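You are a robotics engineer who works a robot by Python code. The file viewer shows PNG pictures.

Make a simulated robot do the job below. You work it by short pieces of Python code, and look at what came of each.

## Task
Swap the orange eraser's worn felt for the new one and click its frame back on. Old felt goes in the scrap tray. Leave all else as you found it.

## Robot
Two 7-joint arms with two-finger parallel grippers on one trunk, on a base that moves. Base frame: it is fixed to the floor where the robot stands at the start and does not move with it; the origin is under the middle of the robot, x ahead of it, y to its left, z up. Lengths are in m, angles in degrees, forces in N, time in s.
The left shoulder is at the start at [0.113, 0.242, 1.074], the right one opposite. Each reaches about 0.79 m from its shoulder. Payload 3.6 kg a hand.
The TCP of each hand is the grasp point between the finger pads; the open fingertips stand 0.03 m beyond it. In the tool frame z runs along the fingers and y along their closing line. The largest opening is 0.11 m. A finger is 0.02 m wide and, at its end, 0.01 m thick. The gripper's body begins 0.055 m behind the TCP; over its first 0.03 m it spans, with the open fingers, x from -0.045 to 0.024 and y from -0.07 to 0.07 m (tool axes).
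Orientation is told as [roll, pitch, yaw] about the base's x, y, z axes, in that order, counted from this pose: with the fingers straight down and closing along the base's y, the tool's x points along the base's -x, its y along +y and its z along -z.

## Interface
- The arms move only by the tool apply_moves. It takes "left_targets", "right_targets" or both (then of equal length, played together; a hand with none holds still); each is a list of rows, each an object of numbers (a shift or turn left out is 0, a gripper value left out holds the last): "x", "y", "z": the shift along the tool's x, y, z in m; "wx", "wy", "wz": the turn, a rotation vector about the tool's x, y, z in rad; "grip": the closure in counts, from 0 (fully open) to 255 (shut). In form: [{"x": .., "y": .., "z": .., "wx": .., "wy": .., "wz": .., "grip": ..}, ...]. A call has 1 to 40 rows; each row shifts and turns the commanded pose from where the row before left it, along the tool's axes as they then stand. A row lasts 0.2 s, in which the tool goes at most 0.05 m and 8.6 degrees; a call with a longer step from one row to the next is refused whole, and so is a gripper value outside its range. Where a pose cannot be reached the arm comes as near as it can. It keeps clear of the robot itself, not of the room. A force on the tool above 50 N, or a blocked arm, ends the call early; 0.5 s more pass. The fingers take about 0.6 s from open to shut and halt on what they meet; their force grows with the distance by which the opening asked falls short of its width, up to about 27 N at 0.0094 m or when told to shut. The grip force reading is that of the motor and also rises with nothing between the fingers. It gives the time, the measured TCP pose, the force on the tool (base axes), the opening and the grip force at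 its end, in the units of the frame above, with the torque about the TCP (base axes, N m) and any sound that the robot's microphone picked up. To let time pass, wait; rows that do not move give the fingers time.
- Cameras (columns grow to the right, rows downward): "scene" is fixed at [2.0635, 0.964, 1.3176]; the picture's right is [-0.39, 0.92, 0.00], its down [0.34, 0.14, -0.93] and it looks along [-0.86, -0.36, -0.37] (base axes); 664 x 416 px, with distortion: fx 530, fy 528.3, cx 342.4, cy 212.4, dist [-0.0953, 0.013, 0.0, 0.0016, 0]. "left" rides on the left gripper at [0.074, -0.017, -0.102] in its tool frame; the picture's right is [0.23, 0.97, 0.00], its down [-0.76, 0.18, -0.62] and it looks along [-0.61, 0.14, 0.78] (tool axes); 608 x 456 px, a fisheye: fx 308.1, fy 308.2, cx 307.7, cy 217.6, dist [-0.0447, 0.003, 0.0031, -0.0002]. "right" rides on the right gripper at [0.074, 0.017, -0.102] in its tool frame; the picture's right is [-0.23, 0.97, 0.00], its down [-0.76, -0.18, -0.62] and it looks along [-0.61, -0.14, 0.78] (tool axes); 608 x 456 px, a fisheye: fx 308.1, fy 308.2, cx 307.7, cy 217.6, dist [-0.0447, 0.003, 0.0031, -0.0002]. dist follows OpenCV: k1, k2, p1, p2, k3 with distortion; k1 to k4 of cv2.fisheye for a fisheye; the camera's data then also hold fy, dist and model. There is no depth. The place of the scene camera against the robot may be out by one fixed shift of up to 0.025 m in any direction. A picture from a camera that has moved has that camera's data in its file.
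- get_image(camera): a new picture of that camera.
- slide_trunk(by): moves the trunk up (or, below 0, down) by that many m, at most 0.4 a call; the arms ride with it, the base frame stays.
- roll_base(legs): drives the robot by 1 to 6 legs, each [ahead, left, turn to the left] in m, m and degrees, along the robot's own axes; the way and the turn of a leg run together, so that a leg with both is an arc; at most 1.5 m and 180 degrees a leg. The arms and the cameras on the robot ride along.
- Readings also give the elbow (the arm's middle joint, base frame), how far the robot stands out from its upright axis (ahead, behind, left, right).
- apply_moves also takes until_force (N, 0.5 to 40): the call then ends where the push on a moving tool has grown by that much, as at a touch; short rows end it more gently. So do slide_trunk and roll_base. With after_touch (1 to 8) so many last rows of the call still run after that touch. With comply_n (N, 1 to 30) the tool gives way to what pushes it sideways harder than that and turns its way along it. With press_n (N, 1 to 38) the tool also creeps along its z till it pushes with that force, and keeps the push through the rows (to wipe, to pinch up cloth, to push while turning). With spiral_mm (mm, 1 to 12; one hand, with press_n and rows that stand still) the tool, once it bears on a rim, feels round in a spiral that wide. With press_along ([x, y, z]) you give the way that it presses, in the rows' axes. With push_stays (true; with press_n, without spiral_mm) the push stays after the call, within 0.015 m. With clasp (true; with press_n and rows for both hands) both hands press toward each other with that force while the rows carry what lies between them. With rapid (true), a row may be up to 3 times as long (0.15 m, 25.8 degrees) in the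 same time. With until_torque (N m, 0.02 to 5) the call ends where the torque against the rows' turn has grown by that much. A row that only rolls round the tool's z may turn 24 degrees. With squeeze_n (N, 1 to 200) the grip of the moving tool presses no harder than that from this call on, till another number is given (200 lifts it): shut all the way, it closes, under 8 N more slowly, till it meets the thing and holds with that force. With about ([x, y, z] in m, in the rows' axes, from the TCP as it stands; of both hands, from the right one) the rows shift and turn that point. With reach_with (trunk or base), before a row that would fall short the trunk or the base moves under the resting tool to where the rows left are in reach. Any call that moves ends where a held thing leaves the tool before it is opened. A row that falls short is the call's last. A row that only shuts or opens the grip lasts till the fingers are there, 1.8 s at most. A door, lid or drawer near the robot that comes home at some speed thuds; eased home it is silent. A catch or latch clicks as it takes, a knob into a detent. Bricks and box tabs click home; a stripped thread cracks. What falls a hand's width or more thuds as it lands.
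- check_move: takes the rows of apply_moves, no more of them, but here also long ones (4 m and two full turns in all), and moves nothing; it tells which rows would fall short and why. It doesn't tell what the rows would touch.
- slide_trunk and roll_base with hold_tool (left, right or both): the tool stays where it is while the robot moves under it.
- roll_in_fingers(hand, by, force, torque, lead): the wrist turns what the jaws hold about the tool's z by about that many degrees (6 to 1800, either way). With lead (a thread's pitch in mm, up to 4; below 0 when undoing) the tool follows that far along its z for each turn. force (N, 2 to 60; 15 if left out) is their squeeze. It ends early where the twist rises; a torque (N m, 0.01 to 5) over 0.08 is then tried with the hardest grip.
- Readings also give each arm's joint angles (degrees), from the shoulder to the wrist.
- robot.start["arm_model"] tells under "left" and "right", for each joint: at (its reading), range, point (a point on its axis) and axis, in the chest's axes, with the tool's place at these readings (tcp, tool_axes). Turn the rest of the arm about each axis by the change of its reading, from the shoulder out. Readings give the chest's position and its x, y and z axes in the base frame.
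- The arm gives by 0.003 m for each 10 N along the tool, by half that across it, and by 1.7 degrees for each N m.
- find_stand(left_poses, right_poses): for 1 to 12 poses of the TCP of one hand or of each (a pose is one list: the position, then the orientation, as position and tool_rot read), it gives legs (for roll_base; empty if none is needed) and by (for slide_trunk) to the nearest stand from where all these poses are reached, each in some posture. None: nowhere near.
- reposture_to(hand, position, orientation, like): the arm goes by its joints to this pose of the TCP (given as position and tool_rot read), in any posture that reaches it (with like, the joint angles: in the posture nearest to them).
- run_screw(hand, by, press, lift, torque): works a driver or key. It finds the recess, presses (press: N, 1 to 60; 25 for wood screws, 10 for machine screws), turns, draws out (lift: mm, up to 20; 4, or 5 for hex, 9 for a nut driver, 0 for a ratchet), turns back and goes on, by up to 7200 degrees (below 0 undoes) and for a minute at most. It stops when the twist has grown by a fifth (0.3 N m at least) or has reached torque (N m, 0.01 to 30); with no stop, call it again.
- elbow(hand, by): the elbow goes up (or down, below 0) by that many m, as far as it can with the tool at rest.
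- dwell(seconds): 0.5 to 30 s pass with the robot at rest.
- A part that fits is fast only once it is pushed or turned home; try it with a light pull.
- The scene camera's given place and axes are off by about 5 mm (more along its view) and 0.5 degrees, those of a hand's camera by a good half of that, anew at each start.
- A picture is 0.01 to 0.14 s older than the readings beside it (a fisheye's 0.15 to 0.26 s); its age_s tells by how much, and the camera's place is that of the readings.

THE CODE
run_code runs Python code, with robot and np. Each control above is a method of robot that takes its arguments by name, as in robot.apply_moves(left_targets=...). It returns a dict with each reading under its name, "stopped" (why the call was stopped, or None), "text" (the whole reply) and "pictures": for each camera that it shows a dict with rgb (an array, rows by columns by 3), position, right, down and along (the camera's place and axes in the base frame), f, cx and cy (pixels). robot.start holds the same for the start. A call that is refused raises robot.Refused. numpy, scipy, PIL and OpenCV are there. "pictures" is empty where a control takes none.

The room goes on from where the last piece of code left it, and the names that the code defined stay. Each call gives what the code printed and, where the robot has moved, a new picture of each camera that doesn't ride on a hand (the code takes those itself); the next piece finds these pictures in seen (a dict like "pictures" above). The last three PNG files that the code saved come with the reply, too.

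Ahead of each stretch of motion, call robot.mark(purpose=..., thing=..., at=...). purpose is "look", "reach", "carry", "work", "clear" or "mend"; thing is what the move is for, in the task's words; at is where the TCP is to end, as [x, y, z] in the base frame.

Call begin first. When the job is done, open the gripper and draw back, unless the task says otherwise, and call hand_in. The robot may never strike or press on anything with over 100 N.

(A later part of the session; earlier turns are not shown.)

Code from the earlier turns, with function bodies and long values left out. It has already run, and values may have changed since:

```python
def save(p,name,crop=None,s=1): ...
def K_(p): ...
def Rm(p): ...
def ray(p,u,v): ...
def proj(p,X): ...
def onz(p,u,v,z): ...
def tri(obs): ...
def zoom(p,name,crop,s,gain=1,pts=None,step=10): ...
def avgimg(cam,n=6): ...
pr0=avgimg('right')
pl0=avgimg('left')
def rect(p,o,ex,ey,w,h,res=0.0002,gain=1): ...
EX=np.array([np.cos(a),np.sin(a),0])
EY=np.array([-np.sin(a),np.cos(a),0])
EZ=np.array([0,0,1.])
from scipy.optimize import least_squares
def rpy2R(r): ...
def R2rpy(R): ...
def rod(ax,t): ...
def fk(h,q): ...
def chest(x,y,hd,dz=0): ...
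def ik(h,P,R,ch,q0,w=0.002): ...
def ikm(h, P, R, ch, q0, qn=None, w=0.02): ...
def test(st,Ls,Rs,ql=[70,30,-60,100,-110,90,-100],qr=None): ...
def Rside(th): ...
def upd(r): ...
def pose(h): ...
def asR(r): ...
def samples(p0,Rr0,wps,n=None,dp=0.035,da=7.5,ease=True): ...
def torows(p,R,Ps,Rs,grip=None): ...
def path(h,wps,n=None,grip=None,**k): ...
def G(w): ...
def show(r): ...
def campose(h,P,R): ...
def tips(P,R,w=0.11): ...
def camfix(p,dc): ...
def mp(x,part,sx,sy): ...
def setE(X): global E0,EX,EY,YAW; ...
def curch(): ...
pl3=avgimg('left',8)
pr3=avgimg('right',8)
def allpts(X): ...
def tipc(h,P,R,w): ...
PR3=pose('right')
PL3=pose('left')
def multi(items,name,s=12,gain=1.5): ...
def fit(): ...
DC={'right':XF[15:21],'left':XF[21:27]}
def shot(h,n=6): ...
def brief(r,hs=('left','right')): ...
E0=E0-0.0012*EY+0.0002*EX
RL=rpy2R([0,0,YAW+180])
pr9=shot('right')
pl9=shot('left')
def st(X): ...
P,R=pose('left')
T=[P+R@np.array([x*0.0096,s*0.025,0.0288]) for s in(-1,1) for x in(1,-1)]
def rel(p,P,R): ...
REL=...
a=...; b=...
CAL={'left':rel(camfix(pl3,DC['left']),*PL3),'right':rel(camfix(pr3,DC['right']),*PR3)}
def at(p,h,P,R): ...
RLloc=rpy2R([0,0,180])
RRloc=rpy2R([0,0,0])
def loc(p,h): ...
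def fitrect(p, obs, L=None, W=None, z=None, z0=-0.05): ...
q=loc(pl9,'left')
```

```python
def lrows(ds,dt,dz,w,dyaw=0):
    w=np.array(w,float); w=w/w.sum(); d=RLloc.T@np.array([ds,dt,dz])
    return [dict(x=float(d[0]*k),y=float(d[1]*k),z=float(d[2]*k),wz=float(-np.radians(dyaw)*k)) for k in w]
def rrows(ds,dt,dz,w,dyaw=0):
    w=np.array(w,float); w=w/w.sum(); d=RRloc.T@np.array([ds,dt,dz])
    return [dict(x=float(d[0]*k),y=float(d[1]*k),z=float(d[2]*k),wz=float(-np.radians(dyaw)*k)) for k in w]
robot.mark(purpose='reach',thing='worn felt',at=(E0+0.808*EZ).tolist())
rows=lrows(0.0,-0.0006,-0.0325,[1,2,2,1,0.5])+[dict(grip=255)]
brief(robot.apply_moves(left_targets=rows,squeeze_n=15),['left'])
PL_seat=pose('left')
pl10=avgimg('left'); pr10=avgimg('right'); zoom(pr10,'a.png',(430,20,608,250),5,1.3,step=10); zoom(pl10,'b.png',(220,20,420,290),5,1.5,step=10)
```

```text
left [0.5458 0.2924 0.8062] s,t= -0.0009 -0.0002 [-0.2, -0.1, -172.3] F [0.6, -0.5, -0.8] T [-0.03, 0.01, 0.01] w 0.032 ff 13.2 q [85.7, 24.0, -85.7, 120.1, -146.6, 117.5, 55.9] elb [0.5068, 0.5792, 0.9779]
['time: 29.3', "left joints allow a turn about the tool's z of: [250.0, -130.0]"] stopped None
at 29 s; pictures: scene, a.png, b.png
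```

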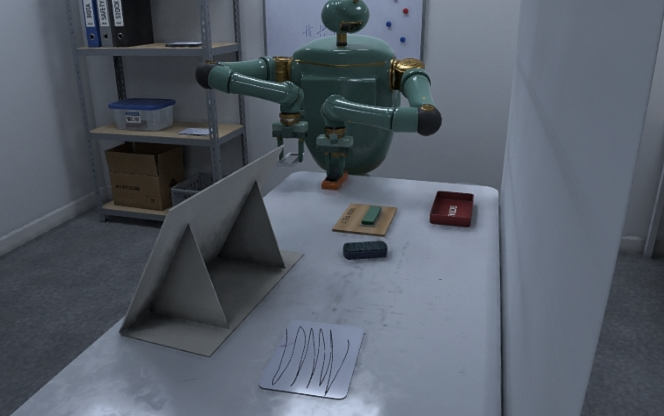

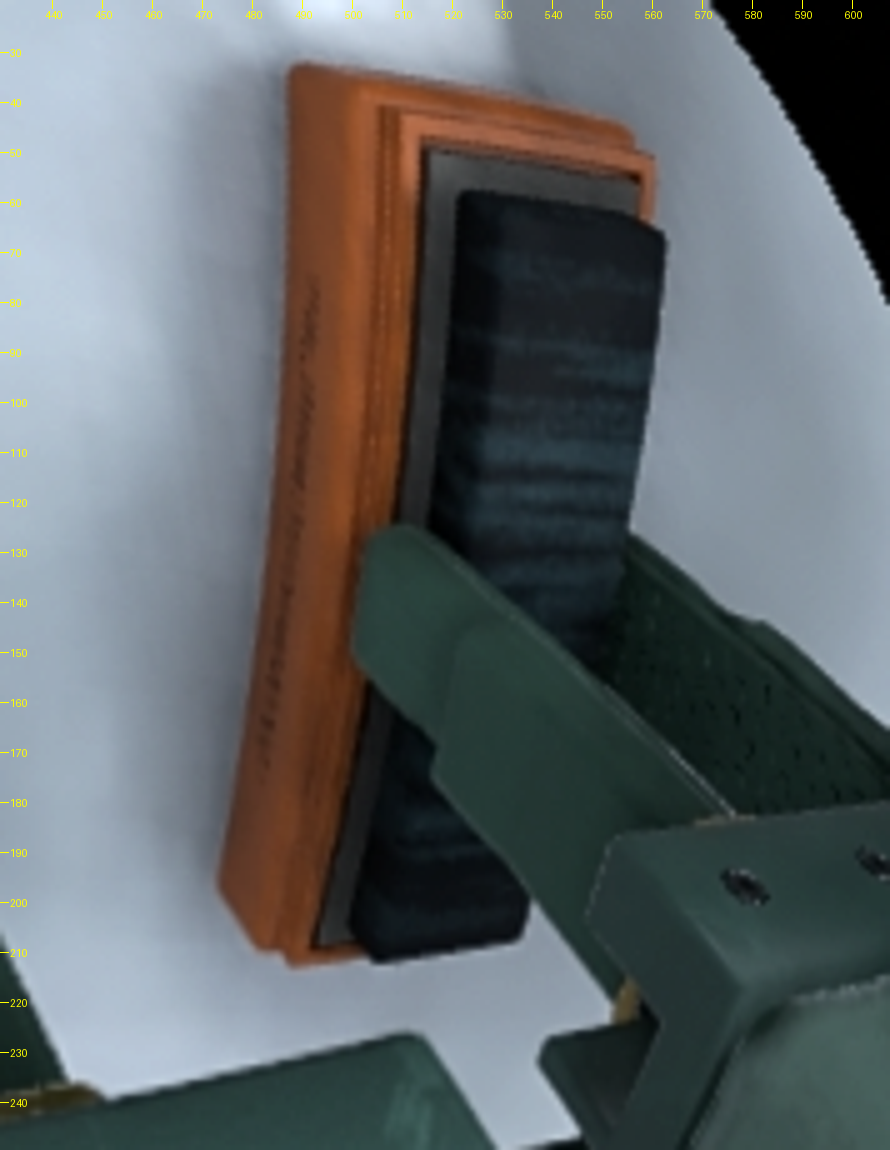

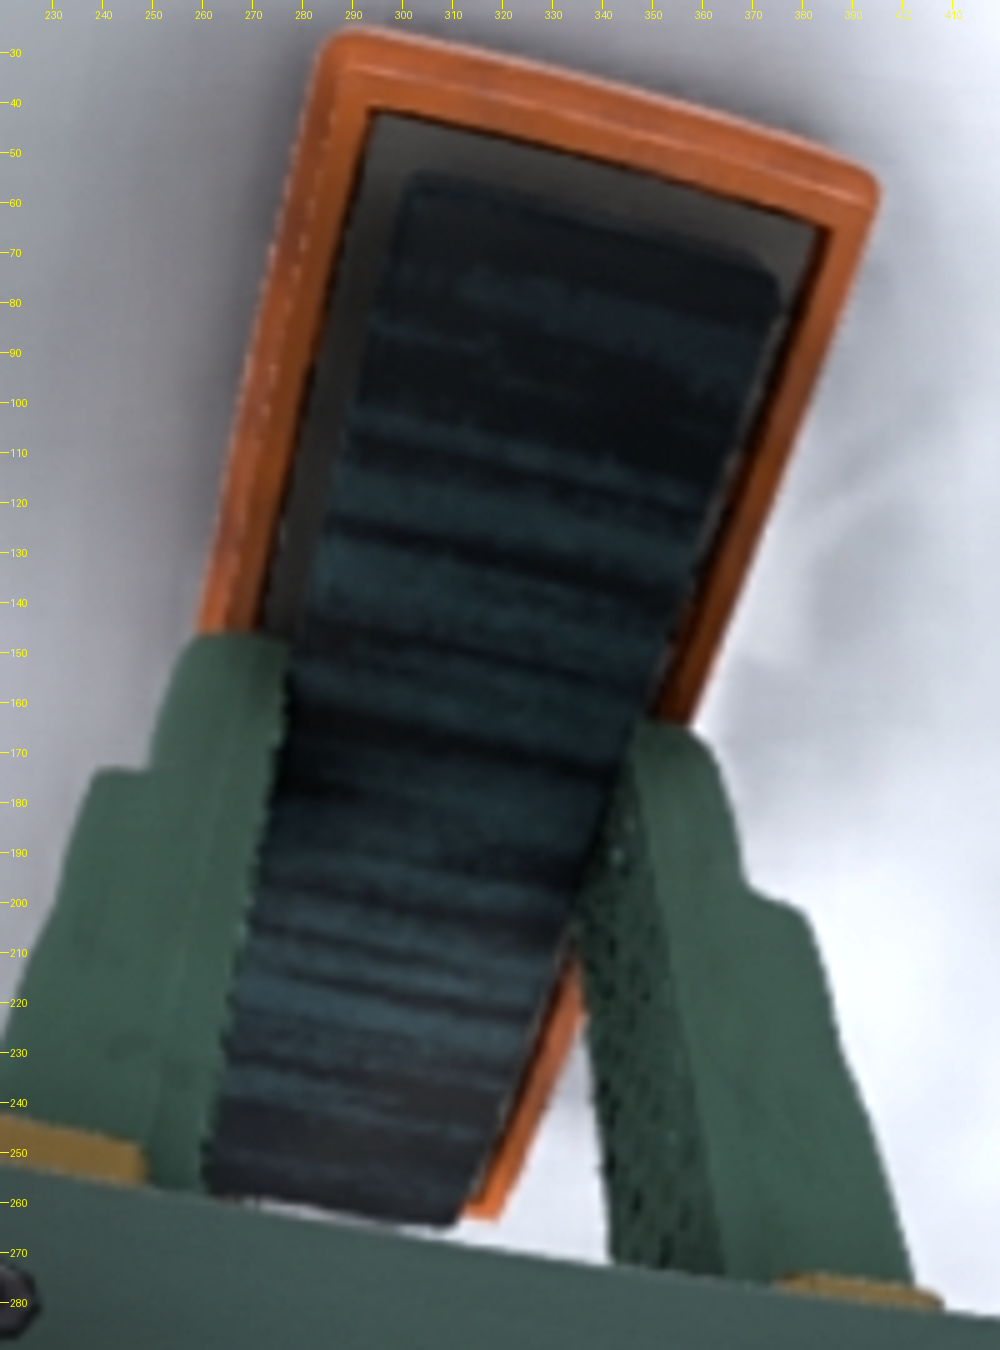

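```python
P,R=pose('left'); R=RL
PT=np.array([0.655,0.69,0.86])
up=lrows(0,0,0.02,[0.002,0.006,0.012])
Ps,Rs=samples(P+0.02*EZ,R,[(P+0.058*EZ+0.07*EY+0.035*EX,R),(PT,R)],dp=0.04)
rows=up+torows(P+0.02*EZ,R,Ps,Rs)
print(len(rows),robot.check_move(left_targets=rows)['text'])
robot.mark(purpose='carry',thing='worn felt',at=PT.tolist())
brief(robot.apply_moves(left_targets=rows),['left'])
pl11=shot('left'); pr11=avgimg('right'); zoom(pr11,'a.png',(430,20,608,250),5,1.3,step=10); zoom(pl11,'b.png',(0,0,608,330),2,1.2,step=20)
```

```text
17 every row is in reach
left [0.655  0.6903 0.8599] s,t= 0.1605 0.3795 [-0.1, -0.1, -172.3] F [-0.7, -0.6, 0.5] T [0.0, 0.01, -0.02] w 0.032 ff 13.2 q [97.3, 64.1, -83.7, 84.8, -128.0, 108.4, -13.4] elb [0.3691, 0.727, 1.0561]
['time: 33.7', "left joints allow a turn about the tool's z of: [160.0, -200.0]"] stopped None
at 34 s; pictures: scene, a.png, b.png
```

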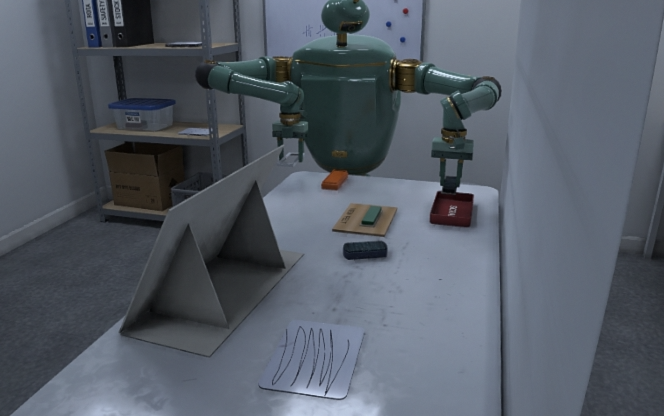

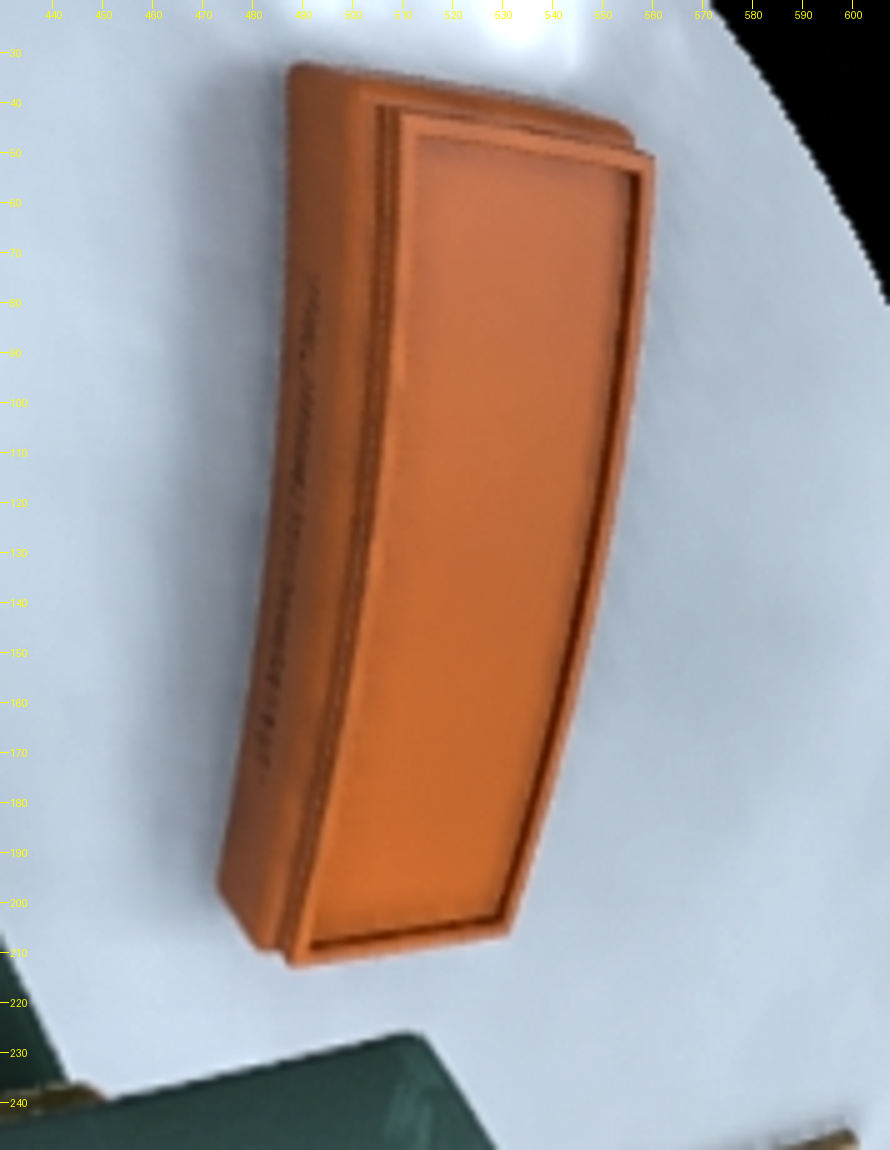

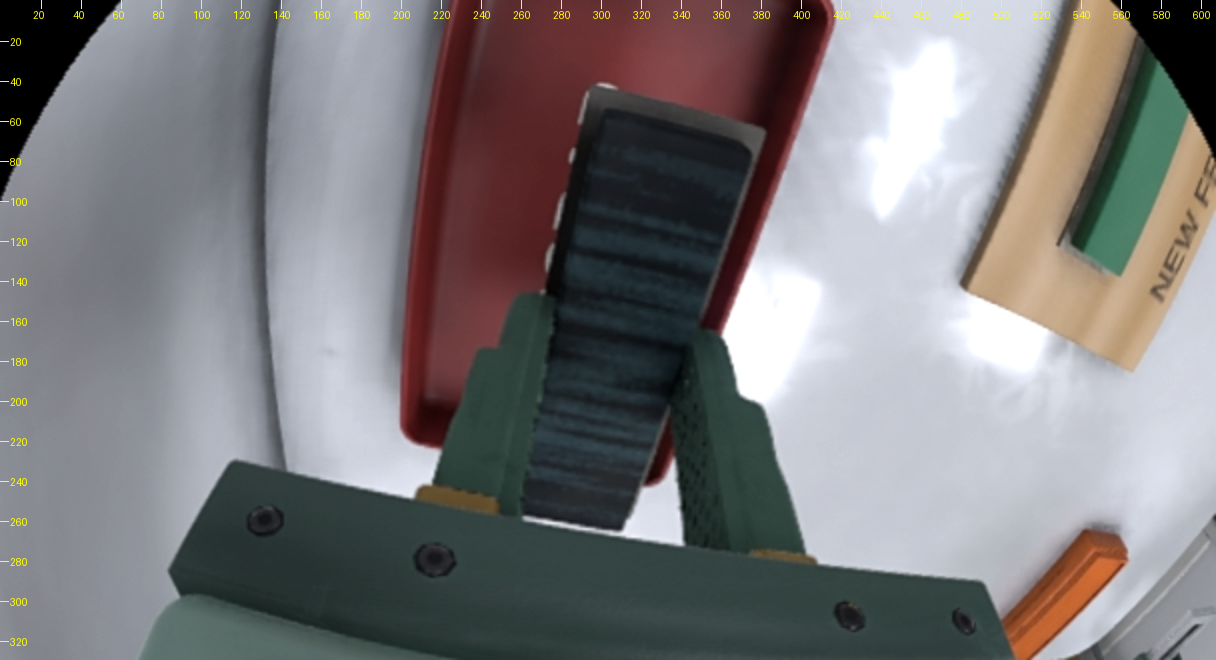

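```python
q=loc(pl11,'left'); P,R=pose('left')
for u,v in [(200,200),(222,10),(416,10),(370,140),(334,235),(215,223),(325,242)]: print(onz(q,u,v,0.785-P[2]))
print('partition',onz(q,131,100,.752-P[2]))
save(rect(q,np.array([-0.13,0.13,0.785-P[2]]),[1,0,0],[0,-1,0],0.40,0.45,0.0005,1.2),'a.png')
zoom(pl11,'b.png',(470,10,608,195),6,1.2)
zoom(pl11,'c.png',(280,30,395,90),10,1.5)
```

```text
[-0.0672  0.0667 -0.0749]
[ 0.0697  0.0659 -0.0749]
[ 0.0973 -0.0404 -0.0749]
[ 0.007  -0.0397 -0.0749]
[-0.0767 -0.0398 -0.0749]
[-0.0871  0.0539 -0.0749]
[-0.0856 -0.035  -0.0749]
partition [-0.0072  0.1424 -0.1079]
at 34 s; pictures: a.png, b.png, c.png
```

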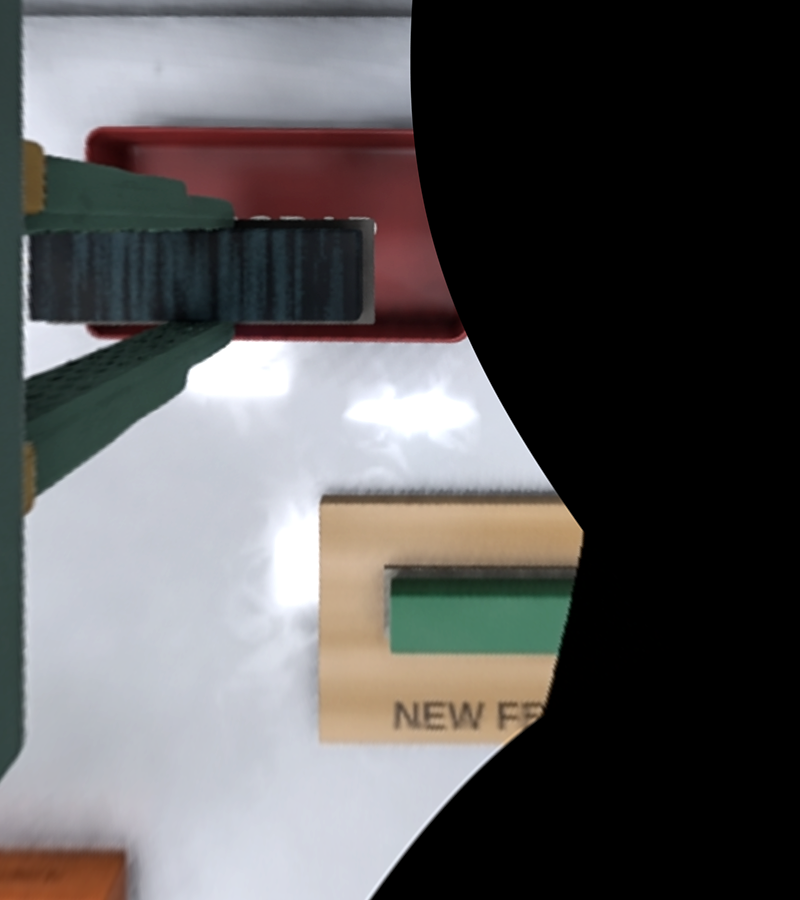

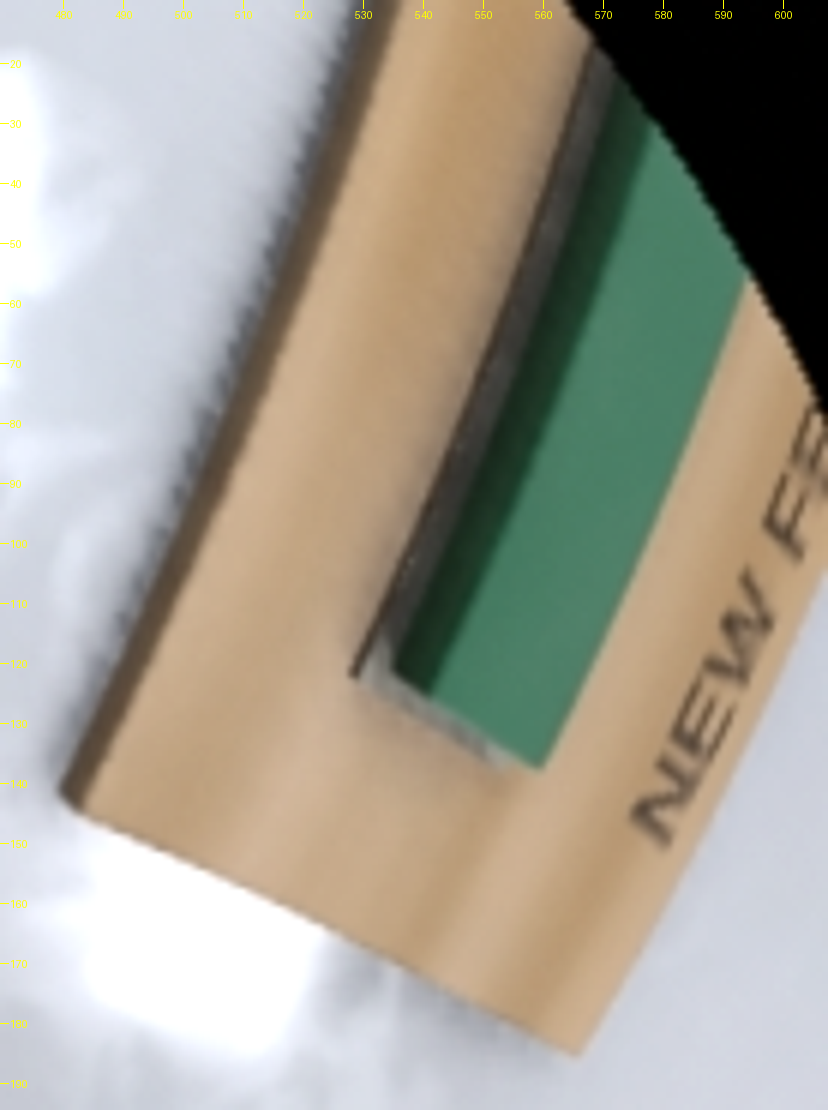

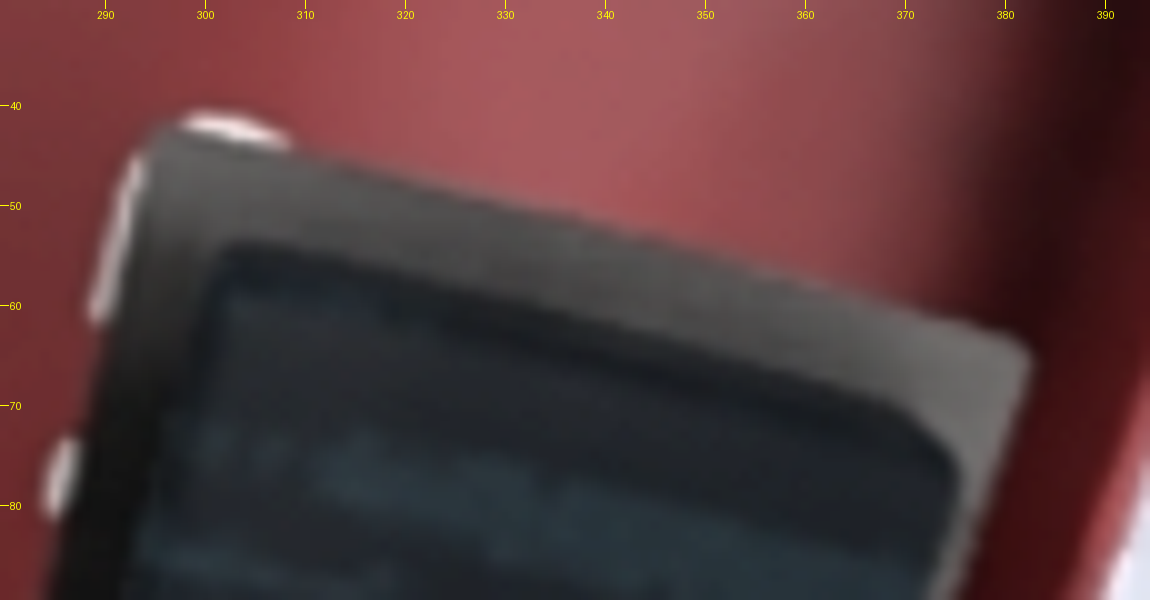

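```python
P11,R11=pose('left')
nf=[onz(q,u,v,0.7705-P11[2]) for u,v in[(540.8,126),(559.8,138),(578,29),(594,55)]]; print(nf)
NF=P11+( (nf[0][0]+nf[1][0])/2+0.0575)*EX+(nf[0][1]+nf[1][1])/2*EY; NF[2]=0; print('NF',NF)
robot.mark(purpose='carry',thing='worn felt',at=(P11+0.008*EX+0.01*EY-0.07*EZ).tolist())
brief(robot.apply_moves(left_targets=lrows(0.008,0.010,-0.03,[1,2])+lrows(0,0,-0.032,[2,1.3,0.6])),['left'])
brief(robot.apply_moves(left_targets=lrows(0,0,-0.016,[1]*8),until_force=2.5),['left'])
pl12=avgimg('left',3); save(pl12,'a.png',None,1.6)
```

```text
[array([ 0.064 , -0.1828, -0.0894]), array([ 0.0645, -0.2137, -0.0894]), array([ 0.1621, -0.1826, -0.0894]), array([ 0.1544, -0.2139, -0.0894])]
NF [0.8021 0.5101 0.    ]
left [0.6625 0.6999 0.7976] s,t= 0.1692 0.388 [-0.2, -0.1, -172.3] F [-0.3, -0.6, 0.1] T [0.02, -0.03, 0.01] w 0.032 ff 13.0 q [89.5, 61.7, -82.9, 79.2, -126.3, 98.8, -11.9] elb [0.3759, 0.7231, 1.0308]
['time: 35.1', "left joints allow a turn about the tool's z of: [160.0, -200.0]"] stopped None
left [0.661  0.7003 0.7869] s,t= 0.1678 0.3886 [-0.1, -0.1, -172.3] F [-0.4, 0.2, -0.7] T [0.04, -0.01, 0.01] w 0.032 ff 12.8 q [88.1, 61.3, -82.8, 78.8, -126.1, 97.3, -11.3] elb [0.3757, 0.7209, 1.0288]
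['time: 37.0', "left joints allow a turn about the tool's z of: [160.0, -200.0]", "stopped in row 7 (left hand): the force on the tool changed by as much as was asked; the commanded pose now lies on the row's line, as far along as the tool got"] stopped stopped in row 7 (left hand): the force on the tool changed by as much as was asked; the commanded pose now lies on the row's line, as far along as the tool got
at 37 s; pictures: scene, a.png
```

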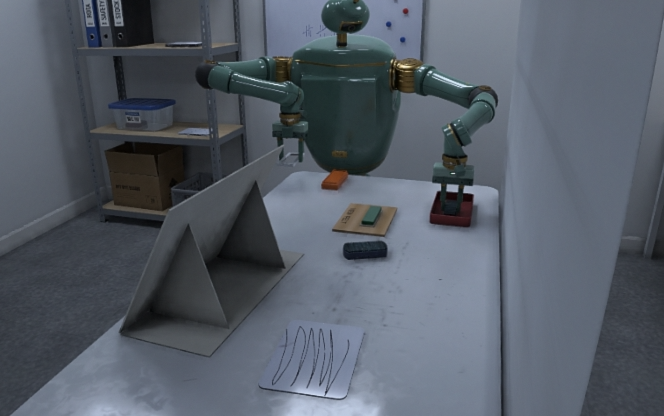

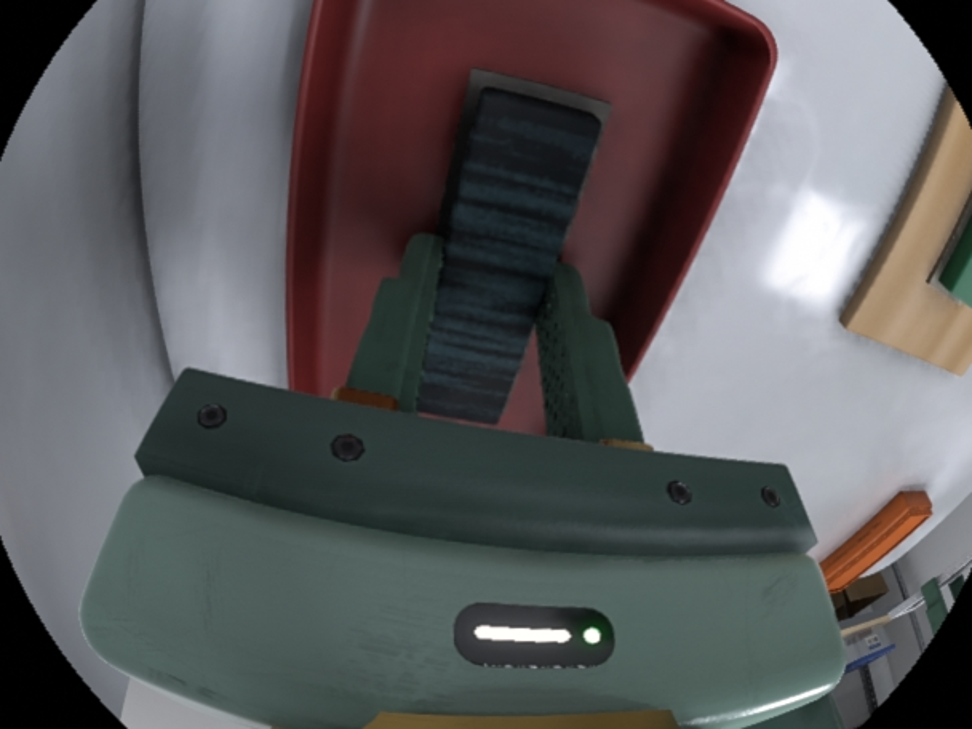

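```python
P,R=pose('left'); R=RL
PN=NF+0.8245*EZ
robot.mark(purpose='clear',thing='worn felt',at=P.tolist())
brief(robot.apply_moves(left_targets=[dict(grip=G(0.05))]),['left'])
Ps,Rs=samples(P,R,[(P+0.045*EZ,R),(P+0.062*EZ-0.06*EY+0.03*EX,R),(PN,R)],dp=0.035)
rows=torows(P,R,Ps,Rs); print(len(rows),robot.check_move(left_targets=rows)['text'])
robot.mark(purpose='reach',thing='new felt',at=PN.tolist())
brief(robot.apply_moves(left_targets=rows),['left'])
pl13=avgimg('left'); zoom(pl13,'b.png',(220,0,420,250),5,1.3,step=10); save(pl13,'a.png',None,1.5)
```

```text
left [0.6611 0.6987 0.7852] s,t= 0.1677 0.387 [-0.1, -0.1, -172.3] F [0.1, -1.2, 0.5] T [0.0, 0.01, -0.02] w 0.0499 ff 0.2 q [88.1, 61.2, -82.8, 78.5, -126.0, 97.2, -11.4] elb [0.3755, 0.7226, 1.0289]
['time: 37.6', "left joints allow a turn about the tool's z of: [160.0, -200.0]"] stopped None
11 every row is in reach
left [0.8029 0.5089 0.8256] s,t= 0.2829 0.18 [-0.1, -0.4, -172.2] F [-0.1, -0.3, -0.2] T [0.03, 0.0, 0.0] w 0.0499 ff 0.1 q [96.9, 23.5, -84.5, 49.9, -130.5, 105.7, -6.3] elb [0.5209, 0.5761, 1.037]
['time: 40.2', "left joints allow a turn about the tool's z of: [170.0, -190.0]"] stopped None
at 40 s; pictures: scene, b.png, a.png
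```

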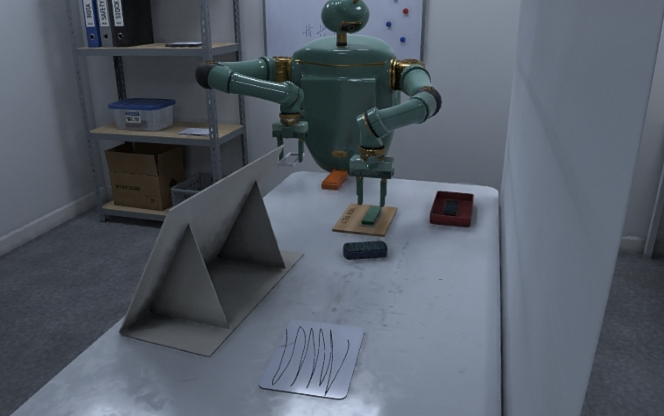

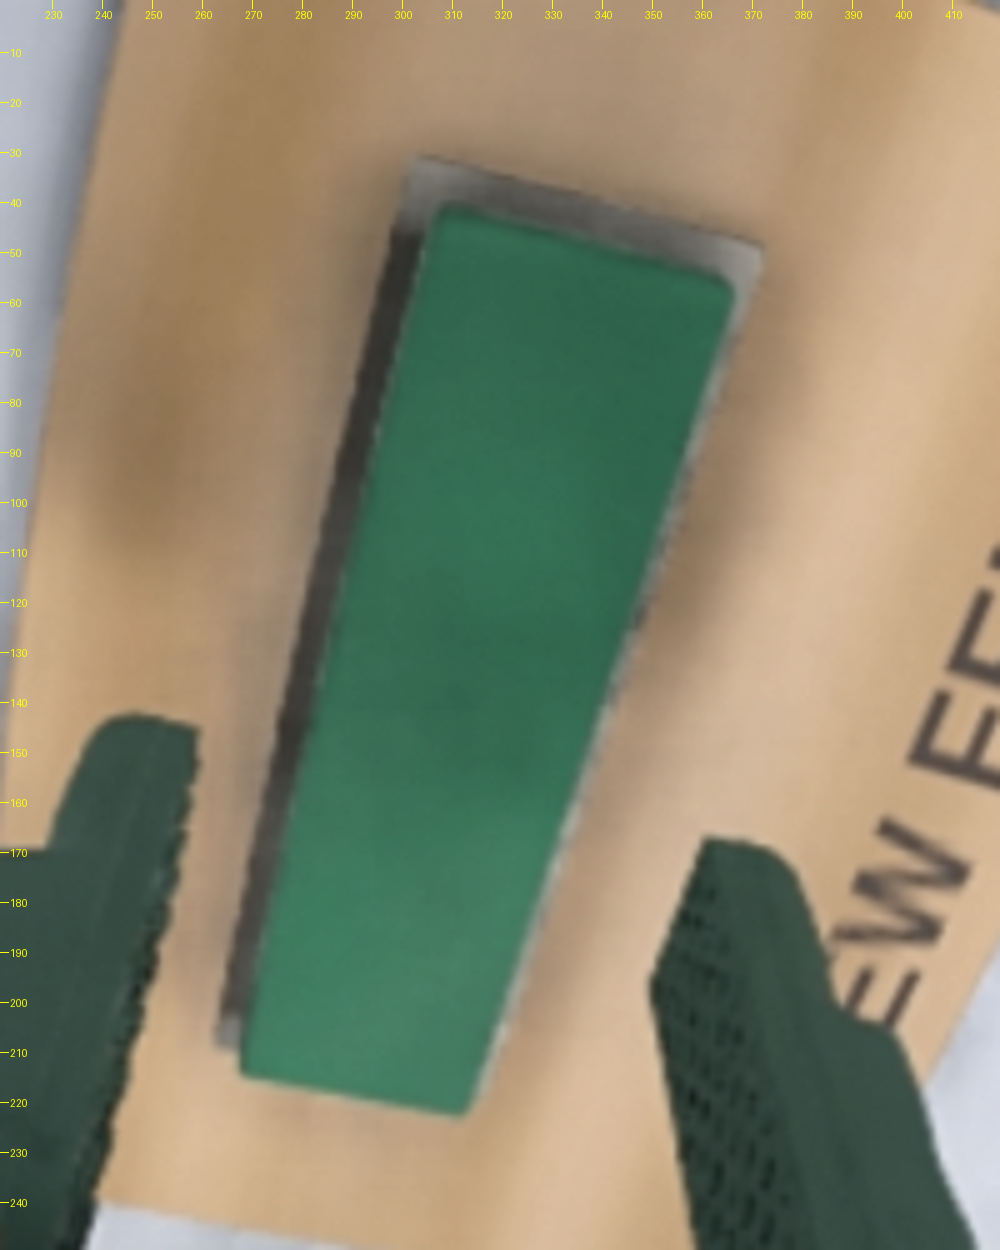

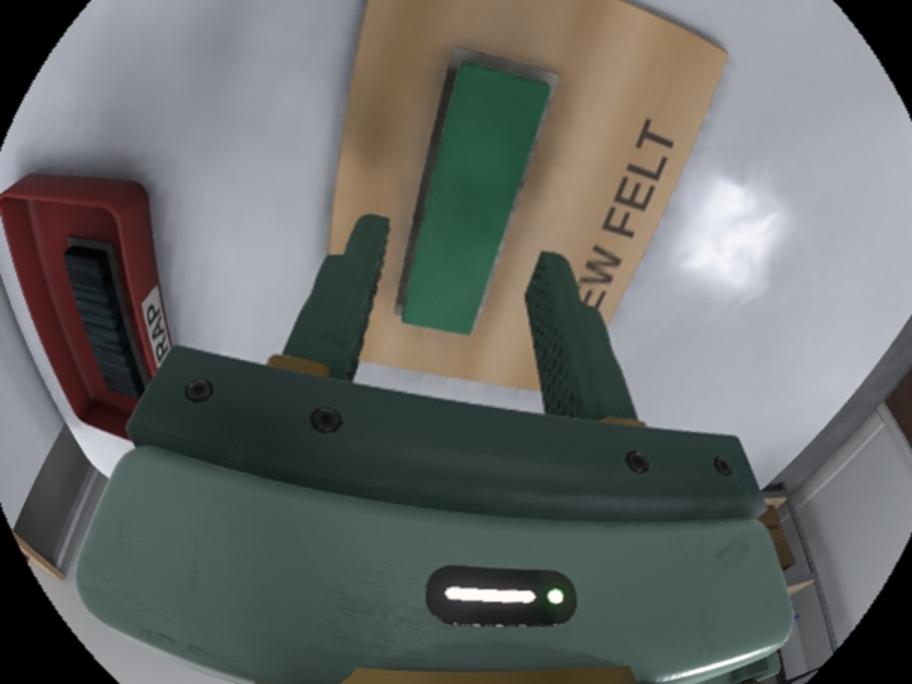

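```python
q=loc(pl13,'left')
f,e=fitrect(q,[(1,1,307.2,39.7),(1,-1,367.2,56),(-1,-1,312.8,223.2),(-1,1,266.9,214.3)],L=0.115); print(f,e)
print(fitrect(q,[(1,1,301.5,29.7),(1,-1,372.8,48.3),(-1,1,262,209.3)],L=0.124))
dz=f[3]+0.0542-0.0325; ds=f[0]-0.0005; dt=f[1]; print(ds,dt,dz)
assert -0.037<dz<-0.029
robot.mark(purpose='reach',thing='new felt',at=(pose('left')[0]+ds*EX+dt*EY+dz*EZ).tolist())
brief(robot.apply_moves(left_targets=lrows(ds,dt,dz,[1,2,2,1,0.5],dyaw=f[2])+[dict(grip=255)],squeeze_n=15),['left']); dyaw_acc=f[2]
pl14=avgimg('left'); zoom(pl14,'b.png',(220,20,420,290),5,1.3,step=10); zoom(pl14,'c.png',(280,30,395,90),10,1.3)
```

```text
[ 0.0036 -0.0012 -0.2184 -0.0564  0.115   0.0318] 0.23
(array([ 0.0033, -0.0013, -0.0489, -0.0669,  0.124 ,  0.0399]), np.float64(0.02))
0.003081249223770079 -0.0012241955336670695 -0.03469423882208648
left [0.8066 0.5096 0.7906] s,t= 0.2866 0.1802 [-0.2, -0.1, -172.6] F [-1.2, 0.1, -0.3] T [0.02, 0.01, -0.02] w 0.0319 ff 12.5 q [93.7, 20.9, -84.0, 44.7, -130.1, 101.1, -7.0] elb [0.5225, 0.5641, 1.0193]
['time: 42.9', "left joints allow a turn about the tool's z of: [170.0, -190.0]"] stopped None
at 43 s; pictures: scene, b.png, c.png
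```

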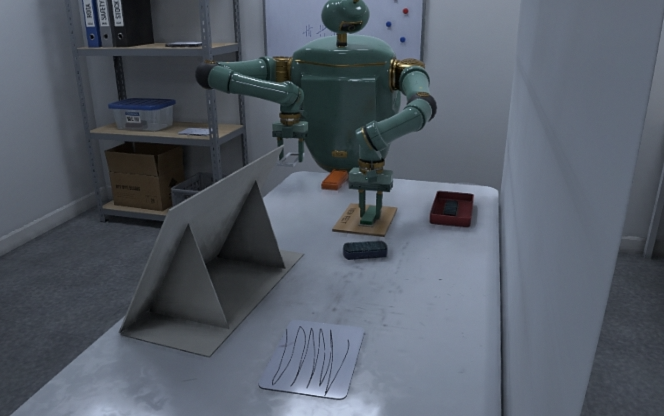

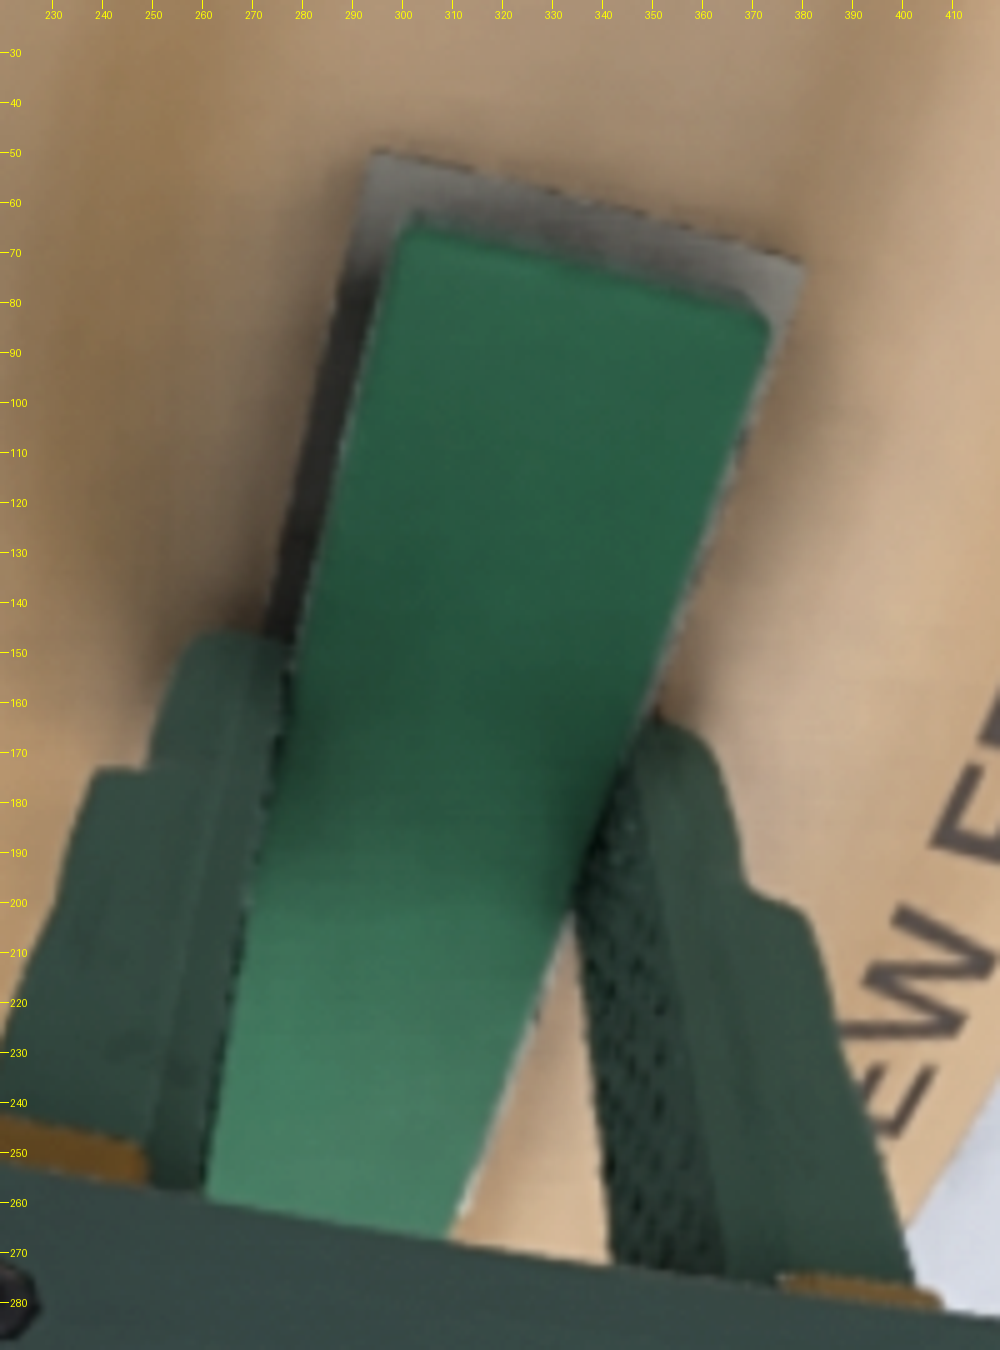

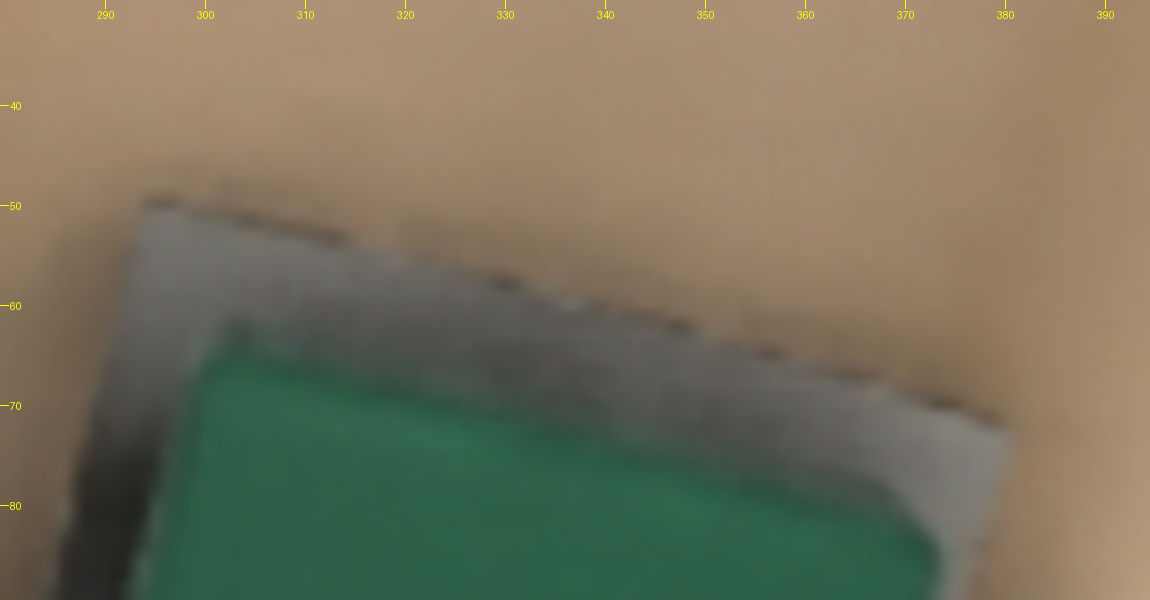

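```python
q=loc(pl14,'left')
print('old',[onz(q,u,v,-0.0325) for u,v in[(295,41.5),(383,64)]],onz(q,310.3,265.8,-.0215)); print('new',[onz(q,u,v,-0.0325) for u,v in[(293.8,49.3),(380.8,71.8)]])
print('pocket at seat',[onz(q,u,v,-0.0325) for u,v in[(293.2,40.3),(386,65)]])
P,R=pose('left')
PS=E0+0.0015*EX-0.0002*EY+0.8175*EZ
Ps,Rs=samples(P,R,[(P+0.025*EZ,R),(P+0.05*EZ-0.06*EX-0.04*EY,R),(PS+0.018*EZ+0.02*EX+0.013*EY,RL),(PS,RL)],dp=0.035)
rows=torows(P,R,Ps,Rs)+[dict(x=0)]; print(len(rows),robot.check_move(left_targets=rows)['text'])
robot.mark(purpose='carry',thing='new felt',at=PS.tolist())
brief(robot.apply_moves(left_targets=rows),['left'])
pl15=avgimg('left'); pr15=avgimg('right'); zoom(pr15,'a.png',(430,20,608,250),5,1.3,step=10); zoom(pl15,'b.png',(220,10,420,280),5,1.3,step=10); zoom(pl15,'c.png',(275,15,400,95),10,1.3)
```

```text
old [array([ 0.0614,  0.0197, -0.0325]), array([ 0.0617, -0.0202, -0.0325])] [-0.0588 -0.0163 -0.0215]
new [array([ 0.0577,  0.0194, -0.0325]), array([ 0.0578, -0.0204, -0.0325])]
pocket at seat [array([ 0.0618,  0.0206, -0.0325]), array([ 0.0617, -0.0217, -0.0325])]
15 every row is in reach
left [0.5483 0.2915 0.8199] s,t= 0.0015 -0.0014 [0.3, -0.1, -172.7] F [0.4, -1.1, -0.4] T [0.01, 0.02, 0.01] w 0.0318 ff 13.1 q [87.6, 24.1, -84.8, 120.7, -144.7, 118.2, 55.7] elb [0.5108, 0.5779, 0.9861]
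['time: 46.1', "left joints allow a turn about the tool's z of: [250.0, -130.0]"] stopped None
at 46 s; pictures: scene, a.png, b.png, c.png
```

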